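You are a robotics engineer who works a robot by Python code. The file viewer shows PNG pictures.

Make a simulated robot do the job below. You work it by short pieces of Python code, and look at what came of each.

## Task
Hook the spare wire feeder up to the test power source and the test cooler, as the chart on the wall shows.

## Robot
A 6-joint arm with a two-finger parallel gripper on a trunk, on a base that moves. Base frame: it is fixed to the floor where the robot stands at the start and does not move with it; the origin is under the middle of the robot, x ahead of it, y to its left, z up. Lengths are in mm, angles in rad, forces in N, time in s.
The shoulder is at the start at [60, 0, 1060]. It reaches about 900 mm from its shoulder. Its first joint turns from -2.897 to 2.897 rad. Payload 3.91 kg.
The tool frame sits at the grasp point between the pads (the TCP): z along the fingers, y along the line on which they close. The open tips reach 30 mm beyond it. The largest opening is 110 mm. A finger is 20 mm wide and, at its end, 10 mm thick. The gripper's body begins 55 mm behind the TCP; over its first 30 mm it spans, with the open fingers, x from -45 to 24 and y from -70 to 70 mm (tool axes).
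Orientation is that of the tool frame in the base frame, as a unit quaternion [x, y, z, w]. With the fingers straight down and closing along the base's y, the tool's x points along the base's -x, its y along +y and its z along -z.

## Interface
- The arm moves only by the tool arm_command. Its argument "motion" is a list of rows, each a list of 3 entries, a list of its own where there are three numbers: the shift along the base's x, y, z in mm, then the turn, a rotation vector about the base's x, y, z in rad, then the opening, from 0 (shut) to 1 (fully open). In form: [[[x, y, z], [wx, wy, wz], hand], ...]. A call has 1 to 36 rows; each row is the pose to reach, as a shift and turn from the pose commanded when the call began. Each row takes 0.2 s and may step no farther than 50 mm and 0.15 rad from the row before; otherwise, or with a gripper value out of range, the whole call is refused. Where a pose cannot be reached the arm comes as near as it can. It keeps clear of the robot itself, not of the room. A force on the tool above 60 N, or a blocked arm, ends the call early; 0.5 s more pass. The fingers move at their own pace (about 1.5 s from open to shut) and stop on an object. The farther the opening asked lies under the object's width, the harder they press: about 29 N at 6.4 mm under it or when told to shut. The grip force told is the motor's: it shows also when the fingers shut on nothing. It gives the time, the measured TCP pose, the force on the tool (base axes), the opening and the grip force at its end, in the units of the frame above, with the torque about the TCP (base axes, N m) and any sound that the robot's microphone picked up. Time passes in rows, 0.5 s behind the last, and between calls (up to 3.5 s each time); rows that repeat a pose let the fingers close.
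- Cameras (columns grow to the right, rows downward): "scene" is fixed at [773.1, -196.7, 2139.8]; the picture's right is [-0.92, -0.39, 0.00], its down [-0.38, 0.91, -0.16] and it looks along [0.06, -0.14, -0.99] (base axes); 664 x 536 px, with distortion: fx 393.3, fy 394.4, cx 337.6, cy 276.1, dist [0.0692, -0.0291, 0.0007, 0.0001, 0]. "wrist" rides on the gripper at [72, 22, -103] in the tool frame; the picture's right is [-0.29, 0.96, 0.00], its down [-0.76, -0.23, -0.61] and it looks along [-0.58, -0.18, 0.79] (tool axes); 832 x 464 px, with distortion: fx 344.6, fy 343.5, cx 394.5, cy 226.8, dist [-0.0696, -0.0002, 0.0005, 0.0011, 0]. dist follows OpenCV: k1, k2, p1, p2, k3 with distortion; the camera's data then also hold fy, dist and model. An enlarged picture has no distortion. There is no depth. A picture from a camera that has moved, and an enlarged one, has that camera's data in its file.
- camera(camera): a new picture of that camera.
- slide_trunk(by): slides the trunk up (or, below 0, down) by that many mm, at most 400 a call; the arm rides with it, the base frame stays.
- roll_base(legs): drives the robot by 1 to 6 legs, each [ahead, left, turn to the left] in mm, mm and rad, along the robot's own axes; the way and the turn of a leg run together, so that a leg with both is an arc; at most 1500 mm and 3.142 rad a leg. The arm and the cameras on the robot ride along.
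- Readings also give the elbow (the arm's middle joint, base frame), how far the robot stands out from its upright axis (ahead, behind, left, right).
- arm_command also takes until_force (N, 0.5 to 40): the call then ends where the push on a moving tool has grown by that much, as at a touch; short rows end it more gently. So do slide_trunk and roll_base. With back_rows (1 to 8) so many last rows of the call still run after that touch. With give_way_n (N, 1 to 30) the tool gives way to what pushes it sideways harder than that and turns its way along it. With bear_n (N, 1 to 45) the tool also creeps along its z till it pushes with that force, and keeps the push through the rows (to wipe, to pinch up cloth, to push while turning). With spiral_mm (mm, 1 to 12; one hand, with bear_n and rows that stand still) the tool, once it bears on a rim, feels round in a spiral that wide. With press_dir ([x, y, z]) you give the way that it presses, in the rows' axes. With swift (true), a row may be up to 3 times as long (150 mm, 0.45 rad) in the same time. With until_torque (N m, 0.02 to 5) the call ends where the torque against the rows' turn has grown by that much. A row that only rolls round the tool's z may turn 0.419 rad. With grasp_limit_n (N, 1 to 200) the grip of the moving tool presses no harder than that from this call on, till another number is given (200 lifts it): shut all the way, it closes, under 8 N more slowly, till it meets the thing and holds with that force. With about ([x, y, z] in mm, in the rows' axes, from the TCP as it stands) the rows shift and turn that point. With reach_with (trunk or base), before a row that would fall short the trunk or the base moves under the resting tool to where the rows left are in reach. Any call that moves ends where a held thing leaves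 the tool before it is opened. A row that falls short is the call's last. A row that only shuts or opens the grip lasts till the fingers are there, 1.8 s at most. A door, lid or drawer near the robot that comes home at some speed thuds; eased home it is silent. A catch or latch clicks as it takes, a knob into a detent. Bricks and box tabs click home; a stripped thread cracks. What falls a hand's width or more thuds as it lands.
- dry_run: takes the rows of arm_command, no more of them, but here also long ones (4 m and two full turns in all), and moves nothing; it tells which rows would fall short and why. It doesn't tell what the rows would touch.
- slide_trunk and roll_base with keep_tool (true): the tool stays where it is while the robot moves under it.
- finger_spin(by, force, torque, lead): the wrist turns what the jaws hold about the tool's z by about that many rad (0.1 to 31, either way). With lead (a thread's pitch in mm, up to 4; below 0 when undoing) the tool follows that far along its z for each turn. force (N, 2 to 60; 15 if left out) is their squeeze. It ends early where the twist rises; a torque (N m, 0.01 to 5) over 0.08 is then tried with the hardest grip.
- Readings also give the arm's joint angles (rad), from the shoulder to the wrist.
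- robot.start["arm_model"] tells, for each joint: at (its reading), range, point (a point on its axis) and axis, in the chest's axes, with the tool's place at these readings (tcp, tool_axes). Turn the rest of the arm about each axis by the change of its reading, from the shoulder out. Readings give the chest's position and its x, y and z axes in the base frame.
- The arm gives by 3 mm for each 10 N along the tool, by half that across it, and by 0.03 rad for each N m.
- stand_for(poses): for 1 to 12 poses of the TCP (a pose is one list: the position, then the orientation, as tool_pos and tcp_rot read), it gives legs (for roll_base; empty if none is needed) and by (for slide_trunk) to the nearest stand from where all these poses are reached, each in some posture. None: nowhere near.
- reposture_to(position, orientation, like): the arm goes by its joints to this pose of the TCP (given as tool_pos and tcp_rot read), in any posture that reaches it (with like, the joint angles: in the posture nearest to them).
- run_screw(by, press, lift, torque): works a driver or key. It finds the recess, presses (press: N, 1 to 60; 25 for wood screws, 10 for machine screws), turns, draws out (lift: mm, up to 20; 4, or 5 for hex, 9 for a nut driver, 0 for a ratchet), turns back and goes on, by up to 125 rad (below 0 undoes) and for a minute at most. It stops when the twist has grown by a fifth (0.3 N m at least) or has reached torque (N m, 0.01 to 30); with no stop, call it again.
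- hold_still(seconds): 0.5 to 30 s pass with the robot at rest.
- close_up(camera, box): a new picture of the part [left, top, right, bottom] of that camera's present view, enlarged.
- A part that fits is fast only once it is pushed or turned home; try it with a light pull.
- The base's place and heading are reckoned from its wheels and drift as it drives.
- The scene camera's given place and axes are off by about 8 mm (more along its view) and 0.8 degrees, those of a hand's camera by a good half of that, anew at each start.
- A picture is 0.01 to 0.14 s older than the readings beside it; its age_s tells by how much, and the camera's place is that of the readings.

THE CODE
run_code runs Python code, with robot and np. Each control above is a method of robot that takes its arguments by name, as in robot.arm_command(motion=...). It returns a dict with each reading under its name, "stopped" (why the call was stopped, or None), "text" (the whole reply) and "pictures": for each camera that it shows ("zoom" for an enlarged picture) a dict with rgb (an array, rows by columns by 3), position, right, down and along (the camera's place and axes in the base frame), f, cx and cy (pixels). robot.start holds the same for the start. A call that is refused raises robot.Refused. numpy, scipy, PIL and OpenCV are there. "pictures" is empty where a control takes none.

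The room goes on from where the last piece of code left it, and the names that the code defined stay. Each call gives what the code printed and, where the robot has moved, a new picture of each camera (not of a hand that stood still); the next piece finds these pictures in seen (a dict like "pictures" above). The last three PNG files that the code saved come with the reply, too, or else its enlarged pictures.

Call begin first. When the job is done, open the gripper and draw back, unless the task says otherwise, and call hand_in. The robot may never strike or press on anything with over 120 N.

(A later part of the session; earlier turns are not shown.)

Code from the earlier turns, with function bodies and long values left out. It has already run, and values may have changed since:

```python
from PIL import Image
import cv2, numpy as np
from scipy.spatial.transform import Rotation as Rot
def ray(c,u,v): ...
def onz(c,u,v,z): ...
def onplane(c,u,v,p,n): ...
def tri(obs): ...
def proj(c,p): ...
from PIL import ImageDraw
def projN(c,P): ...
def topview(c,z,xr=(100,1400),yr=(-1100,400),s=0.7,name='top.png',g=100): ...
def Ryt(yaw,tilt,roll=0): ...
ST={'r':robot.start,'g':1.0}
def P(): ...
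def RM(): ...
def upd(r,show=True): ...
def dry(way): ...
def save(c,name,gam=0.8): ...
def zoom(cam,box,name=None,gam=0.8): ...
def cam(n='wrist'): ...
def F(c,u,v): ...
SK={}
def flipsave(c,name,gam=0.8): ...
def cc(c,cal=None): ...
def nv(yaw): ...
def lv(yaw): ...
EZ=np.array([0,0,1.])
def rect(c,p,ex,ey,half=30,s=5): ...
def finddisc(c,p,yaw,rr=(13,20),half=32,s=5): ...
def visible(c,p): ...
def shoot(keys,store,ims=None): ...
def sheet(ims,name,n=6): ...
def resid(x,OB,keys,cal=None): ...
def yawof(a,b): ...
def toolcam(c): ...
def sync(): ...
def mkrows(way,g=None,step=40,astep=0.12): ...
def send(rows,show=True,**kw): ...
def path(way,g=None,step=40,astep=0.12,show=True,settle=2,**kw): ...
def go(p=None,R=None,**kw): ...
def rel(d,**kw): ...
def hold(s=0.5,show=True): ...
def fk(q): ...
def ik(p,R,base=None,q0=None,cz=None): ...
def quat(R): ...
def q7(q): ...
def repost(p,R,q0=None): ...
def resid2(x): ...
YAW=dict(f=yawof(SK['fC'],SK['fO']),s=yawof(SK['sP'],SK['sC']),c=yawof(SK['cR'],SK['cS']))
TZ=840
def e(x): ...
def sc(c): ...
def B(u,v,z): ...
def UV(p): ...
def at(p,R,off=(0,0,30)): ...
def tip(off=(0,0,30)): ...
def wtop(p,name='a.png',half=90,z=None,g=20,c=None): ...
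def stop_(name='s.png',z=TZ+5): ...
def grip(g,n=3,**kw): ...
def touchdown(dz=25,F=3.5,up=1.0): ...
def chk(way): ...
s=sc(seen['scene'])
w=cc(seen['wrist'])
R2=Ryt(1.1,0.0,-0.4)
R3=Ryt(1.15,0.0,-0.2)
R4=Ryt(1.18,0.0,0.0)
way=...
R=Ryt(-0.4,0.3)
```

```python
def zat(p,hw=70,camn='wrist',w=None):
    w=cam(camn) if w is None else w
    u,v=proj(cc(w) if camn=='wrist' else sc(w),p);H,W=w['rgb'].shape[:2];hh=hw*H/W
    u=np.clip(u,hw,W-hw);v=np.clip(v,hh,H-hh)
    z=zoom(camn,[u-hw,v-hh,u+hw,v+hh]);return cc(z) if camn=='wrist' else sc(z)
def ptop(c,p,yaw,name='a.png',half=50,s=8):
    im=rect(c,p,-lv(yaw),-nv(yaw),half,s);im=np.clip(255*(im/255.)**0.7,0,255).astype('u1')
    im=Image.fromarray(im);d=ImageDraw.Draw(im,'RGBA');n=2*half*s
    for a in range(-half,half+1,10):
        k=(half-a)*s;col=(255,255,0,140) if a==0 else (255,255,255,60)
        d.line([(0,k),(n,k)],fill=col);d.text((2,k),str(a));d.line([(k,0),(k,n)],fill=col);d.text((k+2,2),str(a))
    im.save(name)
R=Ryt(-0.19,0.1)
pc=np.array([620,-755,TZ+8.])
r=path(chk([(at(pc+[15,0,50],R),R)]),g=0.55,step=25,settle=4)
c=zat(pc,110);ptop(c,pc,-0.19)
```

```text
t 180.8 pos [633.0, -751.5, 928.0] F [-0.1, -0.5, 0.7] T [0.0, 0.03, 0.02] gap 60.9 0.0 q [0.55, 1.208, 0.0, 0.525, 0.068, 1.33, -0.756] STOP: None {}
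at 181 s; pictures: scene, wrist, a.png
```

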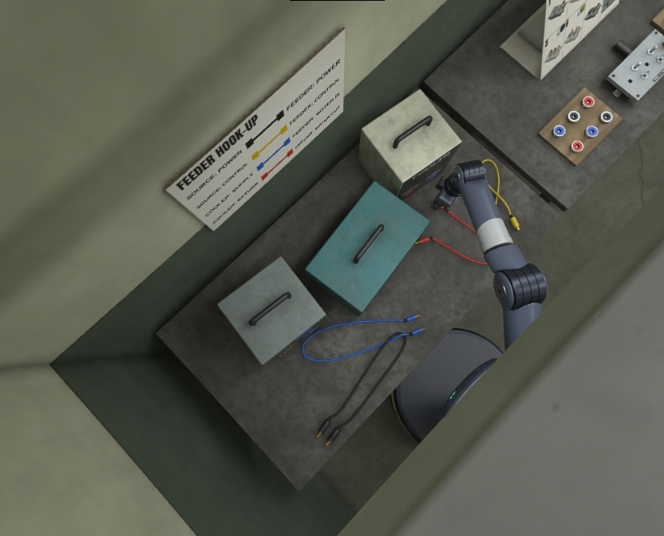

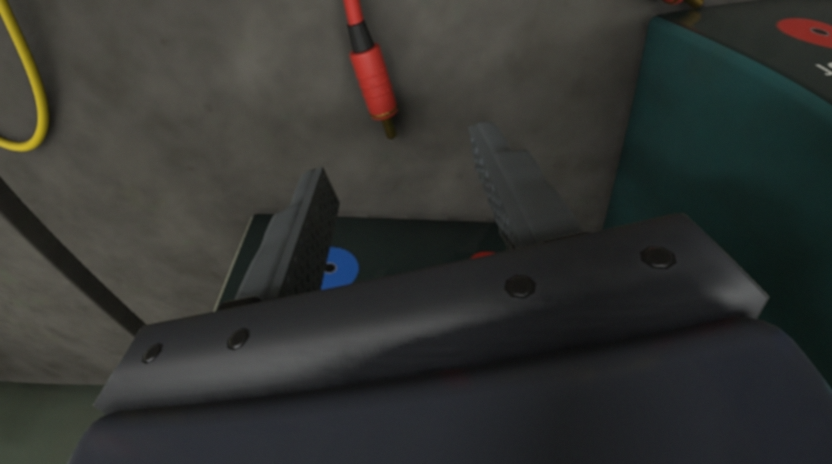

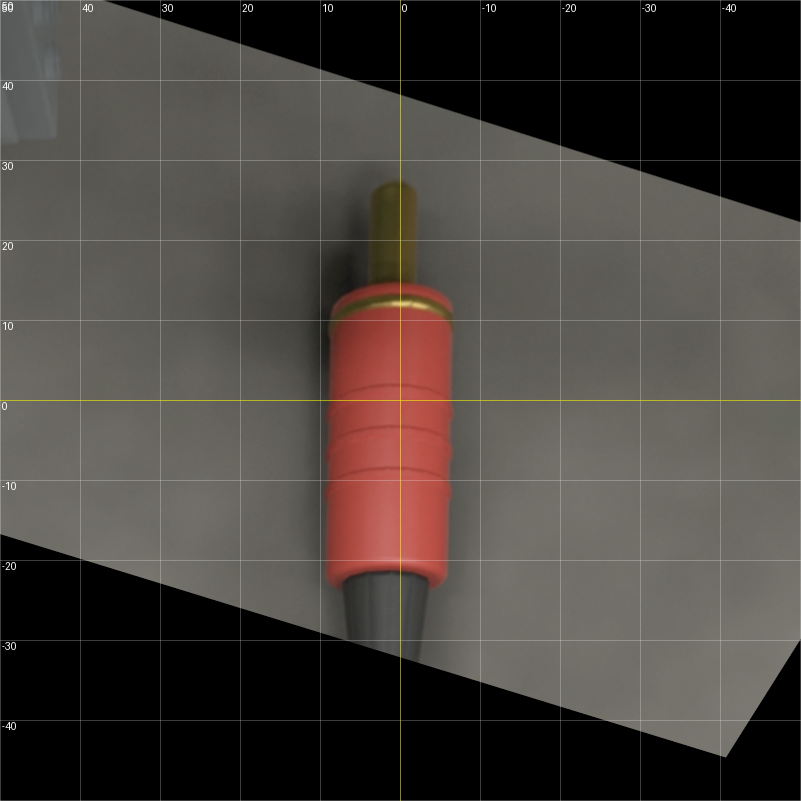

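```python
HP={}
def pick(front,yaw,rad,pin,back=20,tilt=0.5,g=0.36,pre=True):
    # front: centre of the body's front face
    R=Ryt(yaw,tilt);h=rad-1.0
    GP=np.array([10-h/np.sin(tilt)/2,0,30-h/np.cos(tilt)/2])
    gp=np.array(front,float)-back*nv(yaw);gp[2]=TZ+rad
    w=[(at(gp+[0,0,45],R,GP),R),(at(gp+[0,0,12],R,GP),R)]
    path(chk(w),g=g,step=20,settle=3)
    e_=w[-1][0]-P();e_[2]=0
    if np.linalg.norm(e_)>1.5: rel(e_)
    touchdown(22,up=0.8)
    grip(0.0,7)
    R=RM();a=R.T@nv(yaw);a[1]=0;a/=np.linalg.norm(a)
    fr=R.T@(np.r_[front[:2],TZ+rad]-P());print('front in tool',fr,'axis',a);fr[1]=0
    HP.update(a=a,front=fr,tip=fr+pin*a,rad=rad,pin=pin)
def circ(c0,a,r,n=60):
    e1=np.cross(a,[0,1,0]);e1/=np.linalg.norm(e1);e2=np.cross(a,e1);t=np.linspace(0,2*np.pi,n)
    return c0+r*(np.cos(t)[:,None]*e1+np.sin(t)[:,None]*e2)
def held(name='a.png',pr=3,box=(330,130,470,240),sock=None):
    z=zoom('wrist',box);T=toolcam(z);im=np.ascontiguousarray(np.clip(255*(z['rgb']/255.)**0.6,0,255).astype('u1'))
    def dr(Pts,col,c=T):
        u,v=projN(c,Pts);cv2.polylines(im,[(np.stack([u,v],1)*16).astype('i4')],False,col,1,cv2.LINE_AA,4)
    a=HP['a'];dr(circ(HP['front'],a,HP['rad']),(0,255,0));dr(circ(HP['tip'],a,pr),(0,255,255));dr(circ(HP['front']-HP.get('L',35)*a,a,HP['rad']),(0,255,0))
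    if sock: dr(circ(SK[sock],nv(YAW[sock[0]]),17),(255,0,255),cc(z))
    Image.fromarray(im).save(name);return T
YAW['c']=-0.56
yaw=-0.205
pick(pc+12*nv(-0.19)+1.0*lv(-0.19),yaw,7.5,15)
r=rel((-25,5,45),step=15,settle=3)
T=held()
```

```text
t 182.7 pos [603.5, -750.4, 885.0] F [0.1, -0.3, 0.0] T [0.04, -0.02, 0.0] gap 39.5 0.1 q [0.677, 1.082, 0.0, 1.002, 0.536, 0.789, -1.187] STOP: None {}
t 185.0 pos [602.6, -751.0, 871.8] F [0.7, 0.0, -0.1] T [0.04, 0.01, 0.05] gap 39.5 0.1 q [0.677, 1.108, 0.0, 0.997, 0.546, 0.771, -1.203] STOP: stopped in row 9: the force on the tool changed by as much as was asked; the commanded pose now lies on the row's line, as far along as the tool got {}
low corner z 840.677187932289
t 185.7 pos [600.3, -749.4, 871.9] F [-0.4, -1.2, 0.0] T [-0.01, 0.03, 0.01] gap 39.5 0.0 q [0.679, 1.103, 0.0, 1.004, 0.548, 0.77, -1.204] STOP: None {}
t 187.7 pos [600.7, -749.9, 871.9] F [-0.1, -0.2, 0.2] T [0.02, 0.0, 0.0] gap 13.9 29.1 q [0.679, 1.103, 0.0, 1.007, 0.55, 0.763, -1.21] STOP: None {}
front in tool [-16.311   0.214  36.716] axis [-0.878  0.     0.479]
t 189.2 pos [578.2, -745.6, 918.8] F [-0.3, -0.4, 0.6] T [-0.01, -0.05, -0.02] gap 13.9 29.5 q [0.712, 0.986, 0.0, 1.084, 0.539, 0.81, -1.216] STOP: None {}
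at 189 s; pictures: scene, wrist, a.png
```

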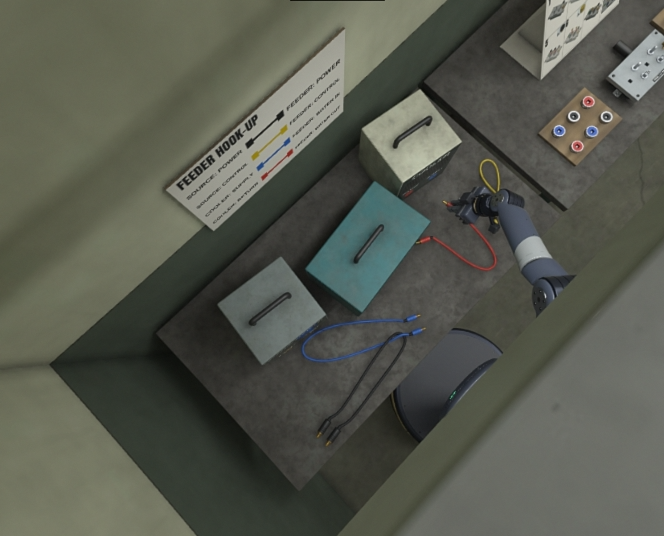

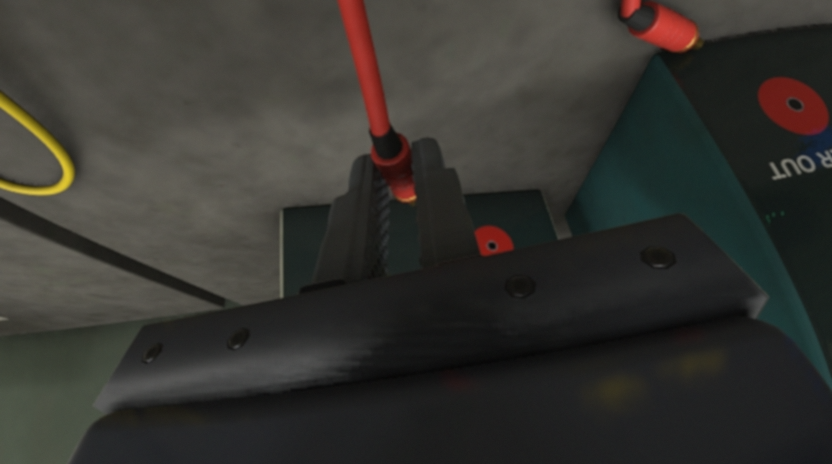

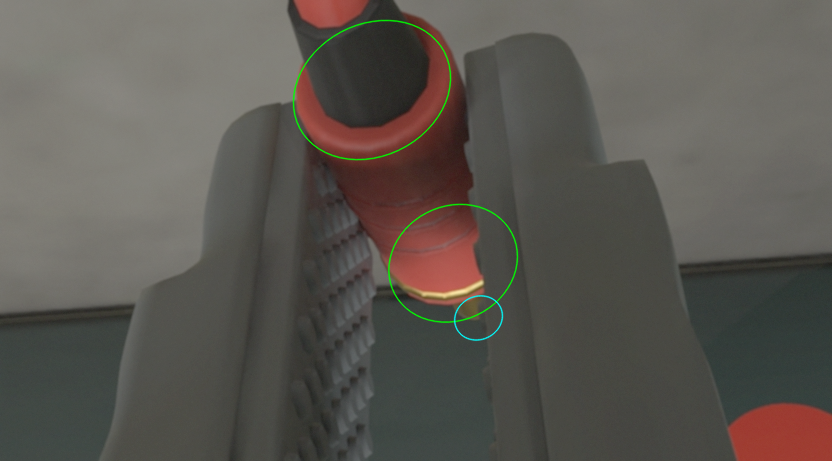

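```python
def shiftHP(T,du,dv):
    # move the model by a picture offset, across the plug's axis
    a=HP['a'];e1=np.array([0,1.,0]);e2=np.cross(a,e1);p=HP['tip'];p0=proj(T,p)
    J=np.stack([proj(T,p+e1)-p0,proj(T,p+e2)-p0],1);k=np.linalg.solve(J,[du,dv]);d=k[0]*e1+k[1]*e2
    HP['tip']=HP['tip']+d;HP['front']=HP['front']+d;print('shift',d)
def inspose(k,d,roll=0.,off=(0,0)):
    yaw=YAW[k[0]];n=nv(yaw);a=HP['a'];tilt=np.arctan2(a[2],-a[0])
    R=Rot.from_rotvec(n*roll).as_matrix()@Ryt(yaw,tilt)
    return SK[k]-d*n+off[0]*lv(yaw)+off[1]*EZ-R@HP['tip'],R
def boxpts(x,y,z,n=5):
    return np.stack(np.meshgrid(np.linspace(*x,n),np.linspace(*y,n),np.linspace(*z,n)),-1).reshape(-1,3)
HAND=dict(body=boxpts((-24,26),(-72,72),(-125,-55),9),bump=boxpts((-45,-20),(-25,25),(-125,-55)),cam=boxpts((40,100),(-8,55),(-135,-80)),wrist=boxpts((-45,45),(-45,45),(-250,-125)))
def mkbox(k,yaw,l,r,depth,h): return (SK[k].copy(),yaw,l,r,depth,h)
BOX=dict(f=mkbox('fO',YAW['f'],286,-45,200,1050),s=mkbox('sC',YAW['s'],156,-58,200,1050),c=mkbox('cS',YAW['c'],147,-57,200,1110))
def clear(p,R):
    out={}
    for hn,H in HAND.items():
        Q=H@R.T+p;m=[]
        for bn,(o,yaw,l,r_,dp,h) in BOX.items():
            a=(Q-o)@nv(yaw);b=(Q-o)@lv(yaw)
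            D=np.stack([np.maximum(-a,a-dp),np.maximum(b-l,r_-b),Q[:,2]-h],1)
            d=np.linalg.norm(np.maximum(D,0),axis=1)+np.minimum(D.max(1),0);m.append((round(d.min()),bn))
        m.append((round(Q[:,2].min()-TZ),'t'));out[hn]=min(m)
    return out
shiftHP(T,3,-12)
for roll in(0,0.3,0.45,0.6):
    for d in (25,0,-15): print(roll,d,clear(*inspose('cR',d,roll)),ik(*inspose('cR',d,roll)))
```

```text
shift [0.726 0.635 1.328]
0 25 {'body': (-12, 'f'), 'bump': (38, 'f'), 'cam': (5, 'f'), 'wrist': (14, 'f')} (array([ 0.47 ,  0.992,  1.078,  0.25 ,  0.605, -0.471]), 0.0)
0 0 {'body': (-11, 'f'), 'bump': (33, 'c'), 'cam': (2, 'f'), 'wrist': (12, 'f')} (array([ 0.458,  1.052,  0.956,  0.221,  0.663, -0.428]), 0.0)
0 -15 {'body': (-7, 'f'), 'bump': (18, 'c'), 'cam': (2, 'f'), 'wrist': (13, 'f')} (array([ 0.451,  1.09 ,  0.877,  0.206,  0.701, -0.405]), 0.0)
0.3 25 {'body': (12, 'f'), 'bump': (58, 'c'), 'cam': (28, 'f'), 'wrist': (52, 'f')} (array([ 0.569,  1.058,  0.976,  0.618,  0.822, -0.683]), 0.0)
0.3 0 {'body': (19, 'f'), 'bump': (33, 'c'), 'cam': (24, 'f'), 'wrist': (48, 'f')} (array([ 0.553,  1.12 ,  0.848,  0.581,  0.868, -0.618]), 0.0)
0.3 -15 {'body': (24, 'f'), 'bump': (18, 'c'), 'cam': (21, 'f'), 'wrist': (48, 'f')} (array([ 0.544,  1.161,  0.763,  0.559,  0.901, -0.578]), 0.0)
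0.45 25 {'body': (24, 'f'), 'bump': (58, 'c'), 'cam': (41, 'f'), 'wrist': (72, 'f')} (array([ 0.613,  1.106,  0.916,  0.748,  0.942, -0.724]), 0.0)
0.45 0 {'body': (31, 'f'), 'bump': (33, 'c'), 'cam': (35, 'f'), 'wrist': (66, 'f')} (array([ 0.596,  1.17 ,  0.783,  0.714,  0.983, -0.654]), 0.0)
0.45 -15 {'body': (36, 'f'), 'bump': (18, 'c'), 'cam': (32, 'f'), 'wrist': (52, 'c')} (array([ 0.586,  1.213,  0.694,  0.694,  1.012, -0.61 ]), 0.0)
0.6 25 {'body': (37, 'f'), 'bump': (58, 'c'), 'cam': (54, 'f'), 'wrist': (90, 'f')} (array([ 0.652,  1.163,  0.85 ,  0.859,  1.062, -0.736]), 0.0)
0.6 0 {'body': (44, 'f'), 'bump': (33, 'c'), 'cam': (47, 'f'), 'wrist': (67, 'c')} (array([ 0.634,  1.229,  0.711,  0.831,  1.097, -0.662]), 0.0)
0.6 -15 {'body': (37, 'c'), 'bump': (18, 'c'), 'cam': (43, 'f'), 'wrist': (52, 'c')} (array([ 0.624,  1.274,  0.616,  0.813,  1.124, -0.614]), 0.0)
at 189 s; pictures: none, as the robot has not moved
```

```python
def fine(p,R,tol=0.7,n=5):
    for i in range(n):
        e=p-P();w=Rot.from_matrix(R@RM().T).as_rotvec()
        if np.linalg.norm(e)<tol and np.linalg.norm(w)<0.012: break
        go(ST['cp']+e*(1 if i==0 else 0.7),Rot.from_rotvec(w*0.5).as_matrix()@ST['cR'],settle=3,show=False)
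    print('fine',i,p-P())
def tiperr(k):
    yaw=YAW[k[0]];t=P()+RM()@HP['tip']-SK[k];ax=RM()@HP['a']
    return np.array([t@nv(yaw),t@lv(yaw),t[2]]),np.array([ax@lv(yaw),ax[2]])
way=[inspose('cR',70,0.45,(-15,5)),inspose('cR',30,0.45),inspose('cR',10,0.45)]
r=path(chk(way),step=15,astep=0.08,settle=3)
fine(*way[-1]);print(tiperr('cR'))
T=held(sock='cR',box=(330,130,490,260))
```

```text
t 192.5 pos [681.6, -716.8, 915.5] F [-1.0, 0.2, -1.2] T [-0.05, 0.01, 0.03] gap 13.9 29.4 q [0.607, 1.134, 0.0, 0.852, 0.73, 0.962, -0.686] STOP: None {}
fine 4 [ 0.309 -0.949  0.141]
(array([-10.665,   0.509,  -0.003]), array([0.   , 0.004]))
at 198 s; pictures: scene, wrist, a.png
```

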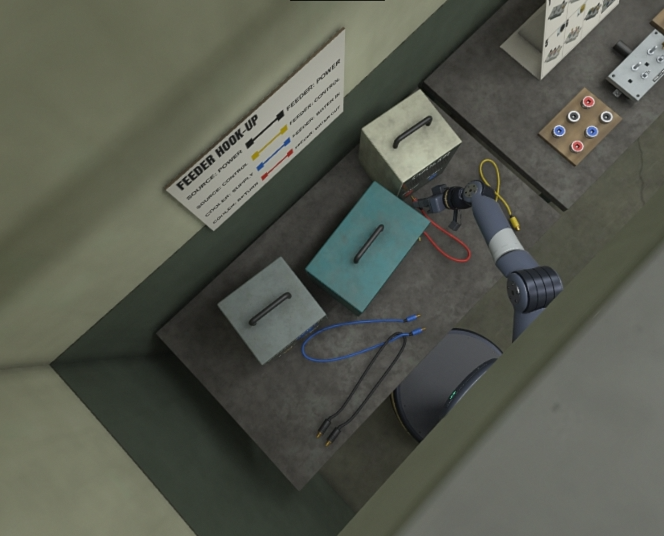

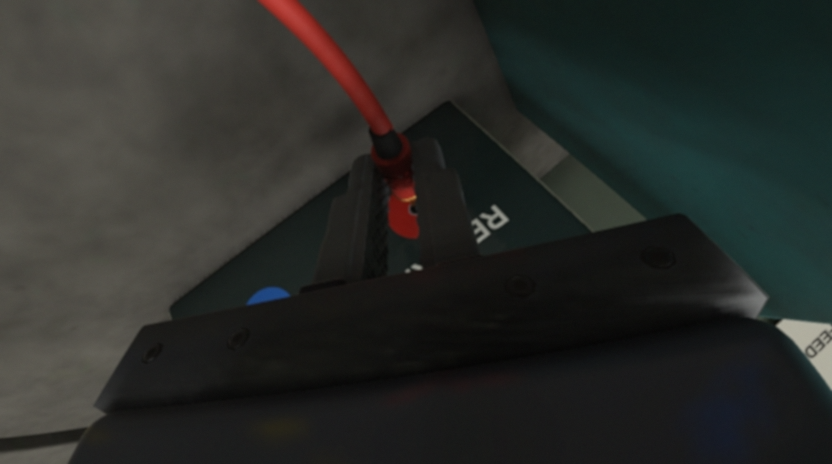

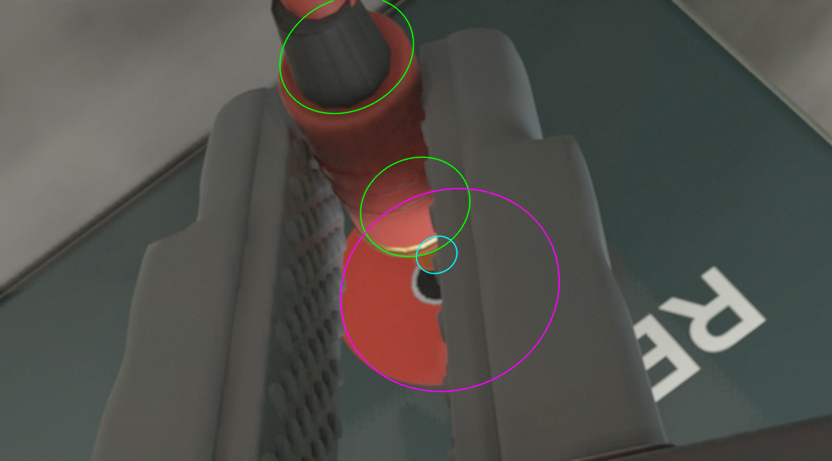

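```python
def fromtool(T):
    R=RM();d=dict(T);d['position']=R@T['position']+P()
    for k in('right','down','along'): d[k]=R@T[k]
    return d
def resock(k,T,du,dv):
    c=fromtool(T);u,v=proj(c,SK[k]);q=onplane(c,u+du,v+dv,SK[k],nv(YAW[k[0]]));print('socket moved',q-SK[k],(u,v));SK[k]=q
SK0={k:v.copy() for k,v in SK.items()}
resock('cR',T,-13,-7)
fine(*inspose('cR',5,0.45),tol=0.6,n=6);print(tiperr('cR'))
n=nv(YAW['c'])
r=rel(n*24,step=1.5,until_force=7,settle=0);print(tiperr('cR'))
T=held(sock='cR',box=(330,130,490,260))
```

```text
socket moved [-0.476 -0.759 -2.286] (np.float64(446.9889011035506), np.float64(286.29276204822514))
fine 3 [ 0.07   0.237 -0.545]
(array([-5.012, -0.224,  0.393]), array([ 0.001, -0.003]))
t 202.7 pos [690.8, -725.6, 912.0] F [-1.2, 1.3, -0.5] T [0.0, 0.01, 0.05] gap 13.9 29.1 q [0.604, 1.171, 0.0, 0.791, 0.728, 0.976, -0.674] STOP: stopped in row 8: the force on the tool changed by as much as was asked; the commanded pose now lies on the row's line, as far along as the tool got {}
(array([ 2.145, -1.032,  0.285]), array([-0.   ,  0.009]))
at 203 s; pictures: scene, wrist, a.png
```

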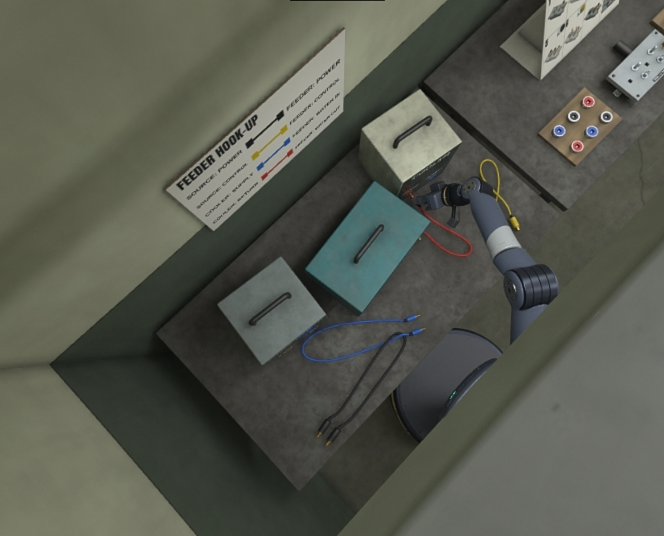

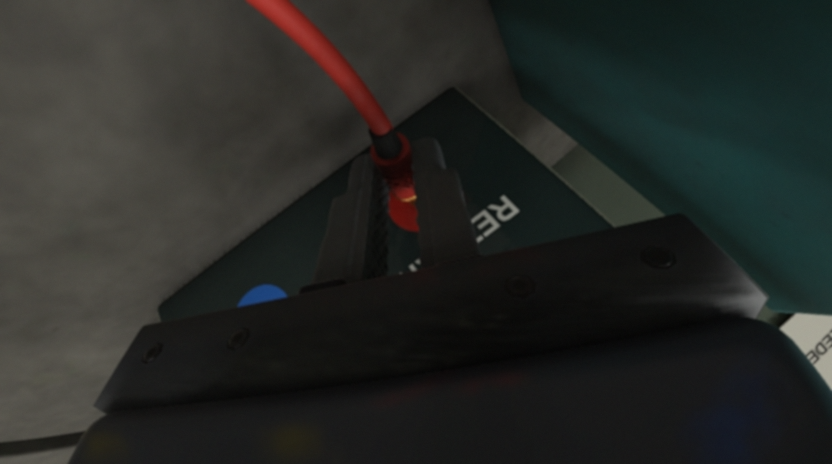

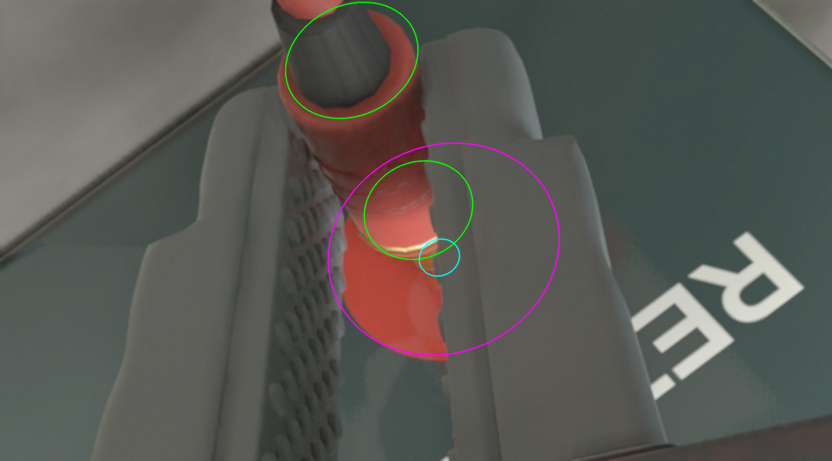

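```python
r=robot.camera(camera='wrist');print(r['text']);w=r['pictures']['wrist'];print(RM().T@(w['position']-P()))
r=send([[[0,0,0],[0,0,0],0.0]]*4,bear_n=15,spiral_mm=3,press_dir=n.tolist());print(r['text']);print(tiperr('cR'))
T=held(sock='cR',box=(330,130,490,260))
zoom('scene',[385,165,465,230],'b.png');
```

```text
taken
[  73.79    21.653 -103.161]
t 213.1 pos [700.0, -731.0, 913.1] F [-4.4, 2.6, 0.9] T [-0.02, -0.03, -0.01] gap 13.9 29.2 q [0.59, 1.215, 0.0, 0.682, 0.674, 1.045, -0.604] STOP: stopped in row 4: it sank and bears again, or is held from two sides; the commanded pose is now the measured one {}
clock: 213.1
tool_pos: [700.0, -731.0, 913.1]
tcp_rot: [0.308, 0.898, 0.146, 0.279]
contact_force: [-4.4, 2.6, 0.9]
mean force: [-6.2, 3.03, 0.6]
torque: [-0.02, -0.03, -0.01]
finger_gap: 13.9
grasp_force: 29.2
joint angles: [0.59, 1.215, 0.0, 0.682, 0.674, 1.045, -0.604]
elbow: [407.8, -493.6, 1213.9]
joints allow a turn about the tool's z of: [3.491, -2.269]
the tool went since the first touch: [10.6, -4.4, 2.5]
trunk travel left (down, up): [-500.0, 90.0]
robot x, y, heading: [164.3, -194.8, -0.388]
stands out: [723.0, 296.0, 296.0, 419.0]
chest position: [165.9, -196.3, 1059.8]
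chest axes: [[0.9267, -0.3758, -0.0006], [0.3758, 0.9267, 0.0004], [0.0004, -0.0006, 1.0]]
stopped in row 4: it sank and bears again, or is held from two sides; the commanded pose is now the measured one
(array([11.773,  0.232, -0.176]), array([ 0.021, -0.024]))
at 213 s; pictures: scene, wrist, a.png, b.png
```

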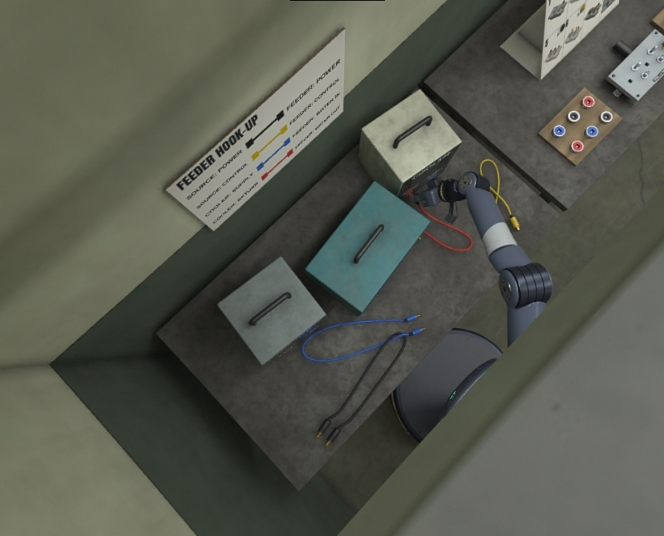

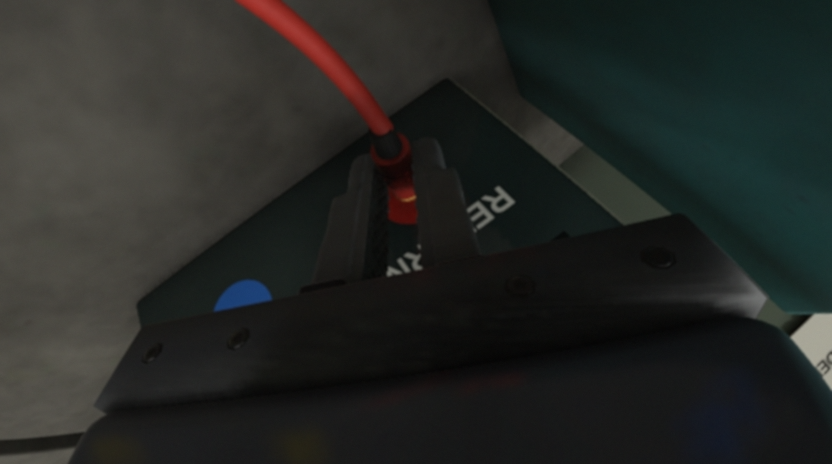

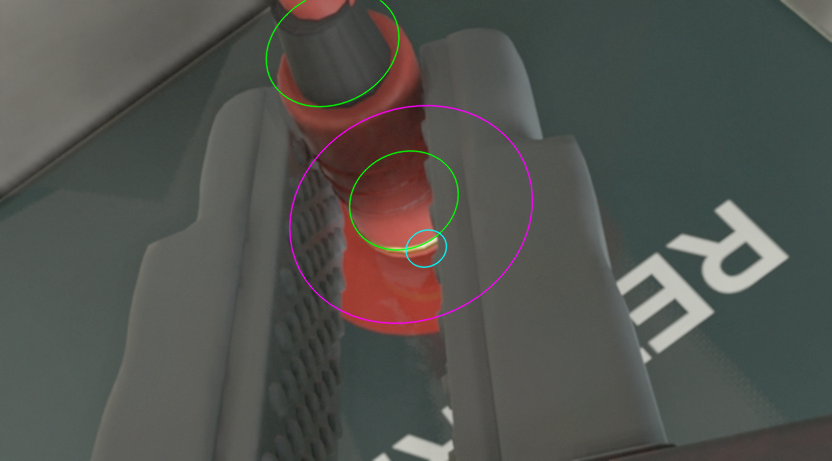

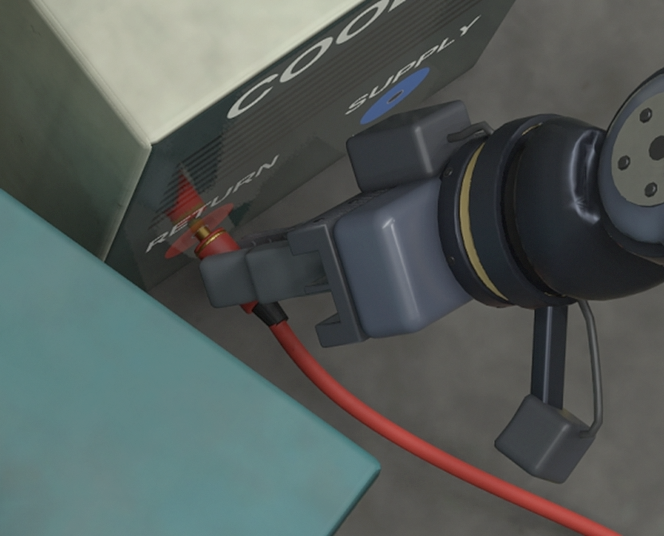

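```python
for i in range(5):
    r=rel(n*2,step=1,settle=2);print(tiperr('cR')[0],'Fn',np.dot(r['contact_force'],n), r.get('mean force'))
    if np.dot(r['contact_force'],n)<-22: break
print(r['text'])
zoom('scene',[390,175,435,215],'b.png');
```

```text
t 214.0 pos [700.0, -731.2, 913.2] F [-7.1, 5.8, 0.9] T [0.03, -0.03, 0.14] gap 13.9 29.0 q [0.592, 1.22, 0.0, 0.67, 0.668, 1.056, -0.599] STOP: None {}
[11.831  0.066 -0.166] Fn -9.096391236136379 [-7.73, 5.5, 1.85]
t 214.9 pos [700.4, -729.5, 913.7] F [-11.6, 8.7, 2.7] T [0.13, 0.06, 0.24] gap 13.9 29.2 q [0.592, 1.229, 0.0, 0.654, 0.665, 1.07, -0.592] STOP: None {}
[11.013  2.174  0.099] Fn -14.449479209667311 [-11.97, 8.94, 2.71]
t 215.8 pos [701.7, -730.1, 913.0] F [-16.2, 11.4, 2.1] T [0.12, 0.12, 0.25] gap 14.0 29.1 q [0.59, 1.236, 0.0, 0.639, 0.658, 1.079, -0.585] STOP: None {}
[12.287  2.309 -0.898] Fn -19.78105545471541 [-16.37, 11.33, 3.63]
t 216.7 pos [705.6, -732.2, 912.6] F [-12.8, 8.6, 1.1] T [0.06, 0.15, 0.16] gap 14.0 29.4 q [0.586, 1.241, 0.0, 0.63, 0.654, 1.077, -0.576] STOP: None {'heard': 'snap'}
  >> heard: snap
[16.8    2.439 -1.212] Fn -15.413066723091324 [-13.53, 8.51, 1.44]
t 217.6 pos [706.1, -731.9, 912.8] F [-14.4, 8.7, 1.0] T [0.1, 0.18, 0.12] gap 14.0 28.9 q [0.585, 1.243, 0.0, 0.623, 0.651, 1.079, -0.569] STOP: None {}
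[17.009  2.901 -1.144] Fn -16.821793520504876 [-14.98, 7.75, -0.03]
clock: 217.6
tool_pos: [706.1, -731.9, 912.8]
tcp_rot: [0.308, 0.9, 0.148, 0.272]
contact_force: [-14.4, 8.7, 1.0]
mean force: [-14.98, 7.75, -0.03]
torque: [0.1, 0.18, 0.12]
finger_gap: 14.0
grasp_force: 28.9
joint angles: [0.585, 1.243, 0.0, 0.623, 0.651, 1.079, -0.569]
elbow: [410.6, -494.8, 1206.4]
joints allow a turn about the tool's z of: [3.491, -2.443]
trunk travel left (down, up): [-500.0, 90.0]
robot x, y, heading: [164.1, -194.7, -0.388]
stands out: [728.0, 296.0, 296.0, 421.0]
chest position: [164.6, -195.5, 1059.2]
chest axes: [[0.9266, -0.3761, 0.0002], [0.3761, 0.9266, 0.0003], [-0.0004, -0.0002, 1.0]]
at 218 s; pictures: scene, wrist, b.png
```

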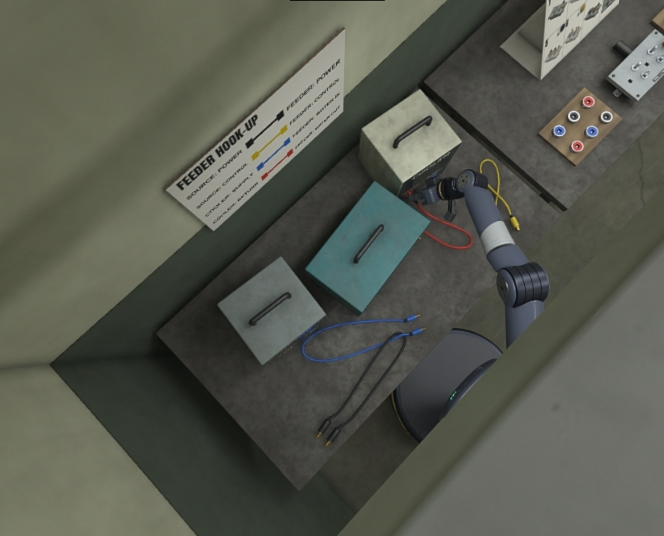

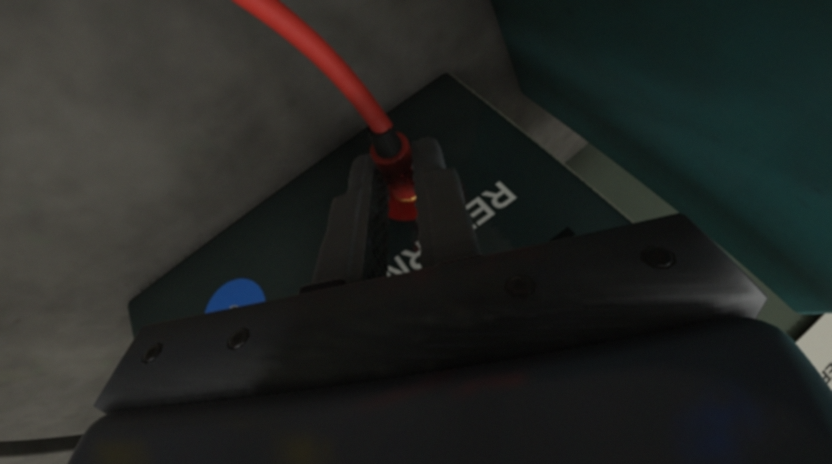

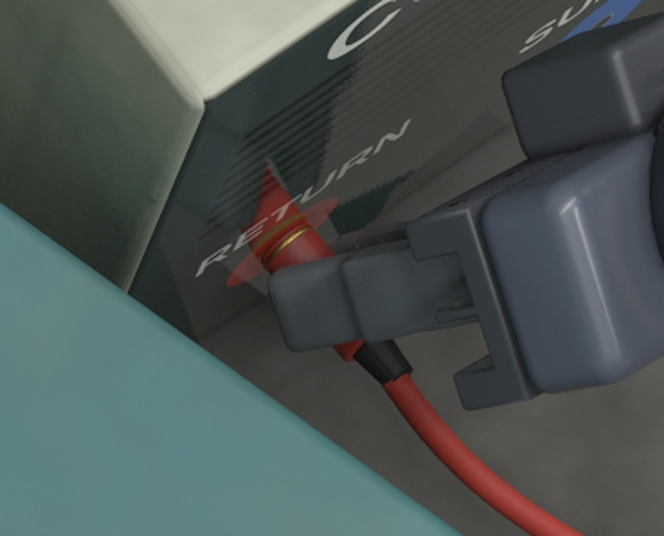

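```python
def Fm(r): return np.array(r.get('mean force',r['contact_force']),float)
def pulltest(k,target=4.0):
    n=nv(YAW[k[0]])
    for i in range(12):
        fn=Fm(ST['r'])@n
        if fn>target-1: break
        r=rel(-n*np.clip((target-fn)/4.0,0.7,3),step=1.5,settle=3,show=False);print('pull',round(Fm(r)@n,1),Fm(r),tiperr(k)[0],r.get('heard'))
    r=rel(n*max(0,Fm(ST['r'])@n)/3.0,step=1.5,settle=3,show=False);print('relaxed',Fm(r),tiperr(k)[0])
pulltest('cR')
```

```text
pull -8.1 [-7.15  3.8  -0.09] [17.067  2.85  -1.069] None
pull -0.2 [-0.15  0.16 -0.18] [17.108  2.788 -0.979] None
pull 0.5 [1.23 0.94 0.17] [17.925  2.238 -0.779] None
pull 4.9 [ 5.03 -1.14 -0.24] [17.851  2.251 -0.767] None
relaxed [2.56 0.18 0.05] [17.904  2.166 -0.667]
at 223 s; pictures: scene, wrist
```

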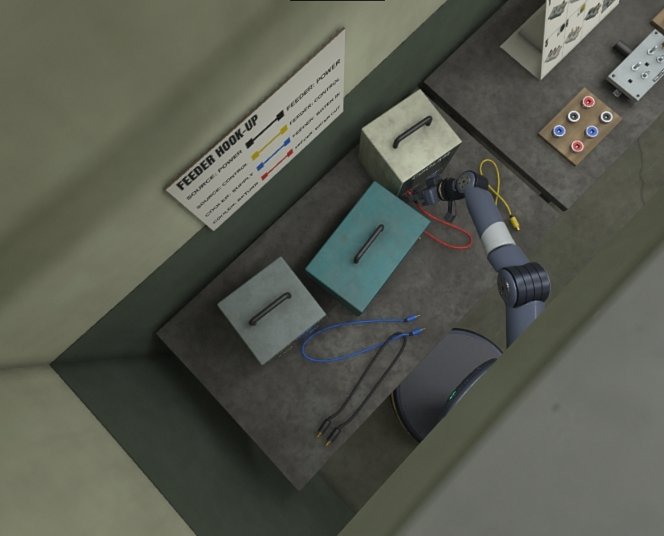

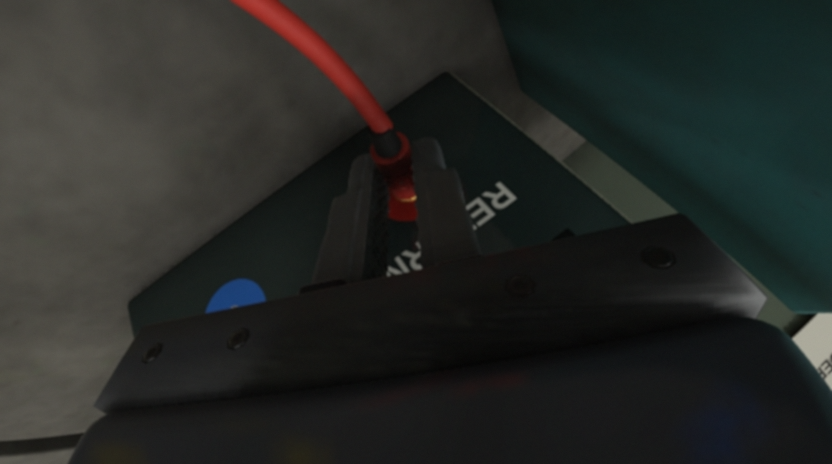

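```python
def release(g=0.32,up=60):
    grip(g,4);z=RM()[:,2];return rel(-z*up,step=15)
release()
R=Ryt(-0.3,0.3)
r=path(chk([(ST['cp']-n*50+[0,0,20],None),(at((540,-640,930),R),R)]),step=25,g=0.32)
grip(0.7,3)
Wr=wtop((600,-640,TZ+8),half=130);
zoom('scene',[385,165,495,275],'b.png');
```

```text
t 224.5 pos [706.7, -732.4, 912.4] F [0.4, 0.6, 0.0] T [0.01, 0.01, 0.0] gap 35.7 0.0 q [0.586, 1.23, 0.0, 0.653, 0.668, 1.054, -0.59] STOP: None {}
t 226.0 pos [669.4, -737.9, 961.1] F [0.5, -0.6, -0.5] T [-0.03, 0.01, -0.02] gap 35.7 0.1 q [0.639, 1.119, 0.0, 0.728, 0.663, 1.114, -0.609] STOP: None {}
t 228.1 pos [534.6, -637.1, 959.0] F [0.0, 0.3, 0.4] T [0.01, -0.02, -0.01] gap 35.7 0.0 q [0.621, 0.686, 0.0, 1.454, 0.278, 0.787, -0.883] STOP: None {}
t 229.5 pos [534.3, -637.1, 959.0] F [0.0, -0.8, 0.2] T [-0.03, 0.01, 0.03] gap 77.2 0.2 q [0.623, 0.686, 0.0, 1.452, 0.276, 0.791, -0.883] STOP: None {}
at 230 s; pictures: scene, wrist, a.png, b.png
```

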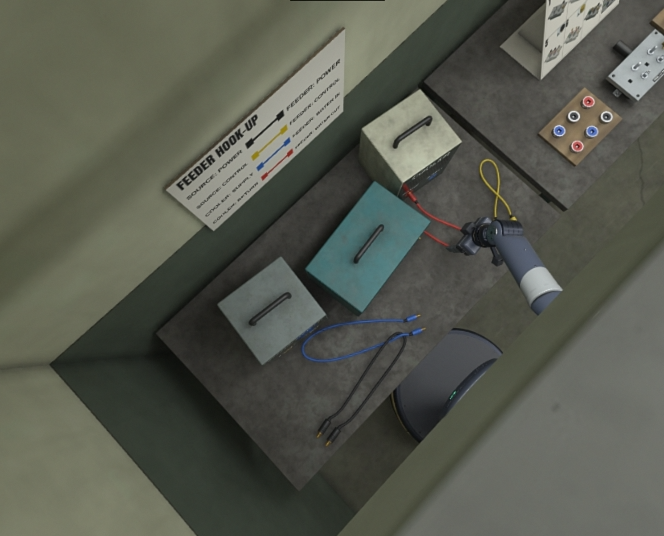

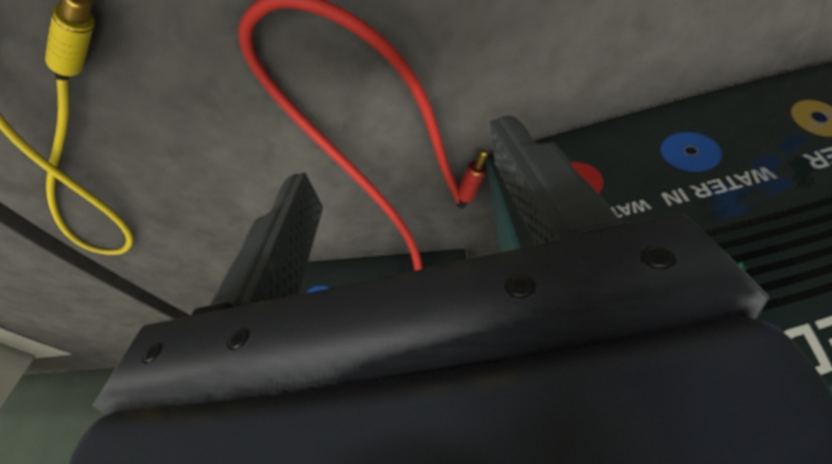

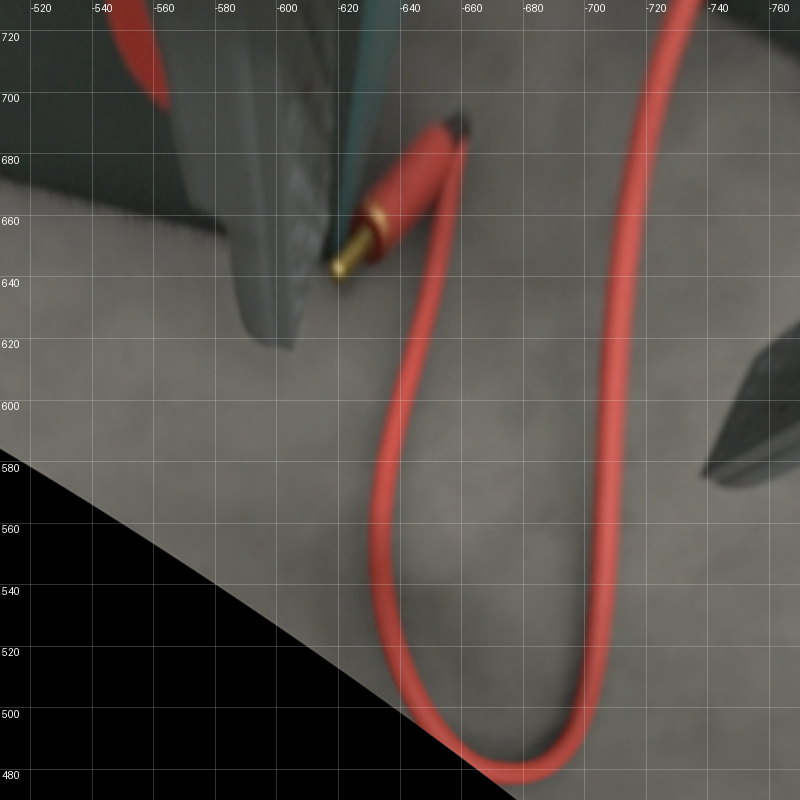

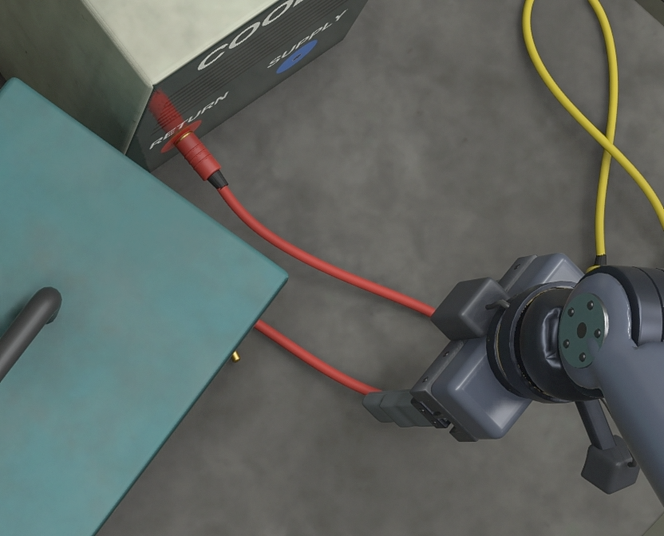

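```python
w=cc(Wr)
uv=proj(w,(565,-633.5,848));pp=onz(w,*uv,843.7);print(pp)
R=Ryt(-0.05,0.12)
print(clear(at(pp,R),R))
path(chk([(at(pp+[0,0,50],R),R)]),g=0.27,step=20,settle=4)
wtop(pp,half=60,g=10);
```

```text
[ 567.67  -634.435  843.7  ]
{'body': (65, 'f'), 'bump': (44, 'f'), 'cam': (101, 't'), 'wrist': (52, 'f')}
t 231.0 pos [565.1, -635.4, 924.5] F [-1.1, -0.1, 0.8] T [-0.01, 0.0, 0.01] gap 29.9 0.1 q [0.532, 0.838, 0.0, 1.269, 0.113, 0.958, -0.929] STOP: None {}
at 231 s; pictures: scene, wrist, a.png
```

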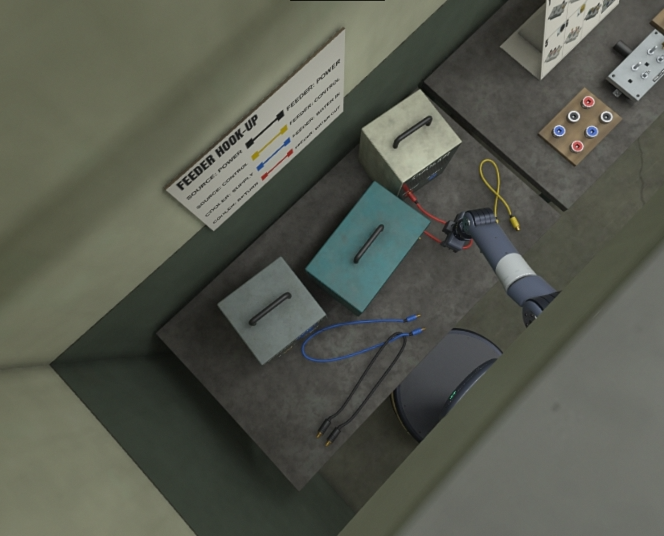

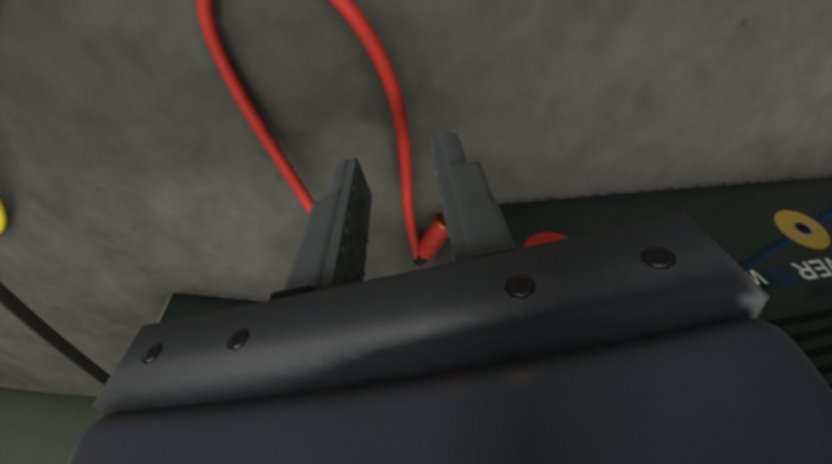

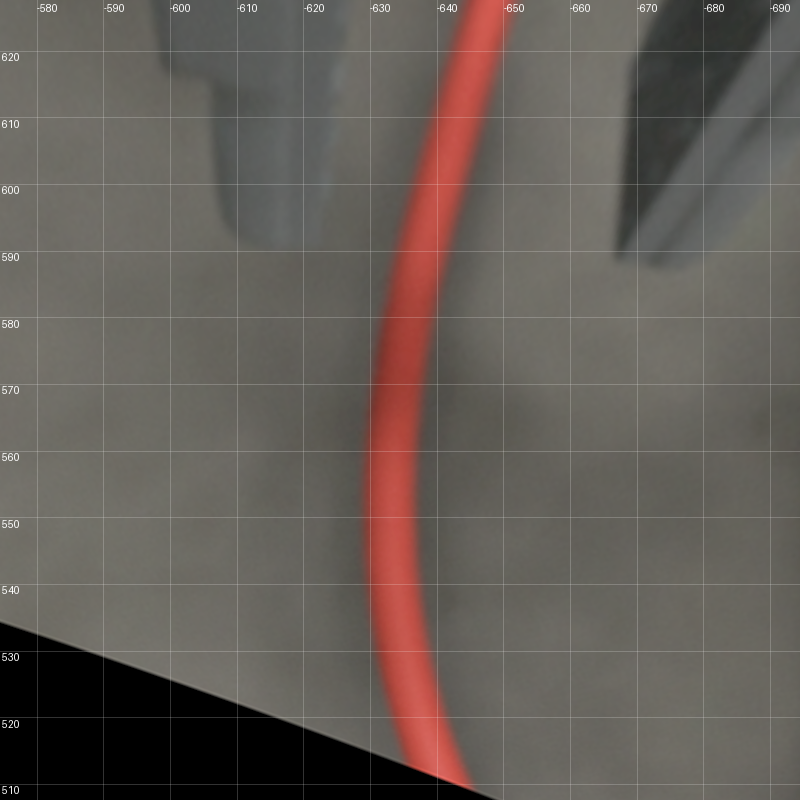

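```python
R=Ryt(-0.12,0.08)
path(chk([(at((570,-634,853),R),R)]),step=15)
touchdown(20)
grip(0.0,5)
assert 3<ST['r']['finger_gap']<9
R1=Ryt(0.0,0.1);R2=Ryt(0.2,0.1)
r=path(chk([(at((565,-634,852),R),R),(at((480,-630,855),R1),R1),(at((420,-595,852),R2),R2)]),step=12,settle=3)
zoom('scene',[385,165,515,295],'b.png');
```

```text
t 232.2 pos [570.3, -633.8, 881.9] F [-0.7, 0.0, 0.2] T [0.01, -0.03, 0.01] gap 29.9 0.1 q [0.508, 0.92, 0.0, 1.262, 0.066, 0.897, -0.813] STOP: None {}
t 234.3 pos [570.6, -633.2, 871.0] F [1.0, -0.3, -0.4] T [0.0, 0.0, 0.02] gap 29.9 0.1 q [0.508, 0.937, 0.0, 1.271, 0.068, 0.873, -0.815] STOP: stopped in row 8: the force on the tool changed by as much as was asked; the commanded pose now lies on the row's line, as far along as the tool got {}
low corner z 840.2928260836932
t 235.1 pos [570.3, -633.7, 871.1] F [0.4, -0.1, 0.0] T [-0.03, 0.01, -0.03] gap 29.9 0.2 q [0.508, 0.937, 0.0, 1.269, 0.068, 0.873, -0.815] STOP: None {}
t 236.7 pos [570.6, -633.3, 871.4] F [-0.9, -0.8, -0.3] T [-0.03, -0.04, -0.03] gap 6.4 28.5 q [0.506, 0.937, 0.0, 1.269, 0.068, 0.874, -0.813] STOP: None {}
t 240.5 pos [416.1, -594.1, 882.9] F [3.1, -0.4, -0.3] T [-0.02, -0.02, 0.12] gap 6.5 29.2 q [0.754, 0.709, 0.0, 1.691, 0.143, 0.726, -1.45] STOP: None {}
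at 241 s; pictures: scene, wrist, b.png
```

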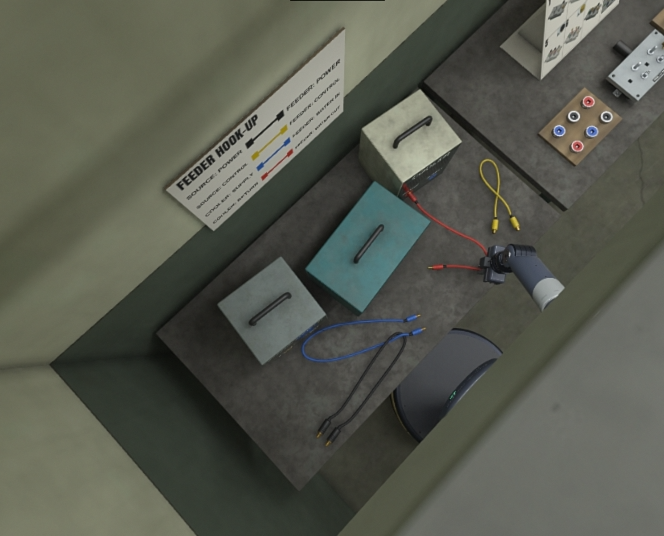

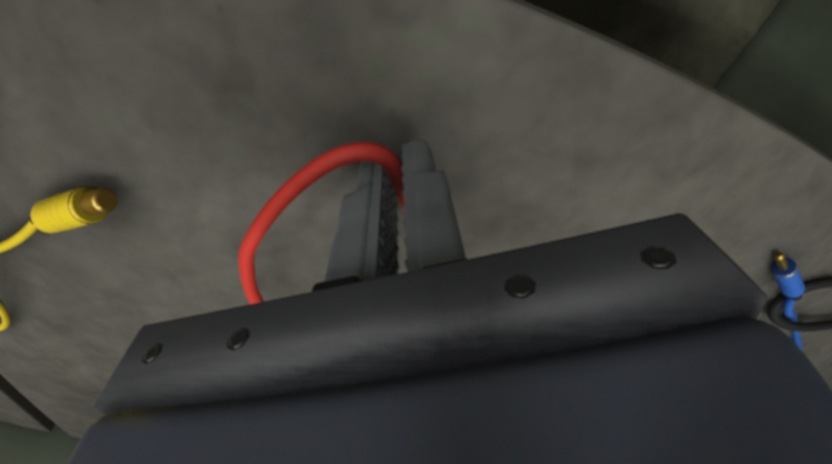

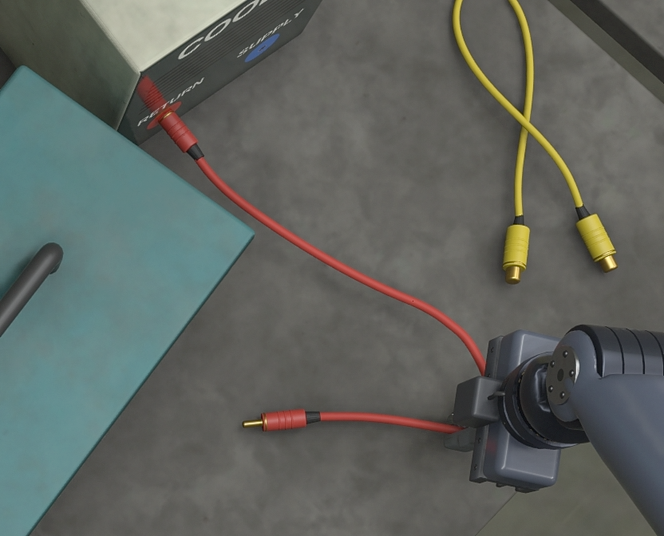

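```python
r=rel((14,-3,-6),step=5,settle=3)
grip(0.27,4)
r=rel((0,0,60),step=20,settle=3)
s=sc(zoom('scene',[385,165,515,295],'b.png'))
topview(s,TZ+7.5,xr=(400,700),yr=(-750,-450),s=2.6,name='a.png',g=20)
```

```text
t 242.1 pos [429.8, -596.8, 875.7] F [1.3, -0.6, -0.6] T [-0.04, 0.03, 0.08] gap 6.5 29.0 q [0.726, 0.742, 0.0, 1.66, 0.141, 0.723, -1.417] STOP: None {}
t 244.4 pos [430.7, -598.9, 875.0] F [0.8, -0.7, -0.4] T [-0.01, 0.03, 0.03] gap 29.3 0.0 q [0.726, 0.745, 0.0, 1.656, 0.141, 0.723, -1.417] STOP: None {}
t 245.7 pos [431.2, -598.7, 936.5] F [0.0, -0.7, -0.4] T [0.03, -0.03, 0.03] gap 29.3 0.5 q [0.73, 0.616, 0.0, 1.628, 0.122, 0.88, -1.391] STOP: None {}
at 246 s; pictures: scene, wrist, b.png, a.png
```

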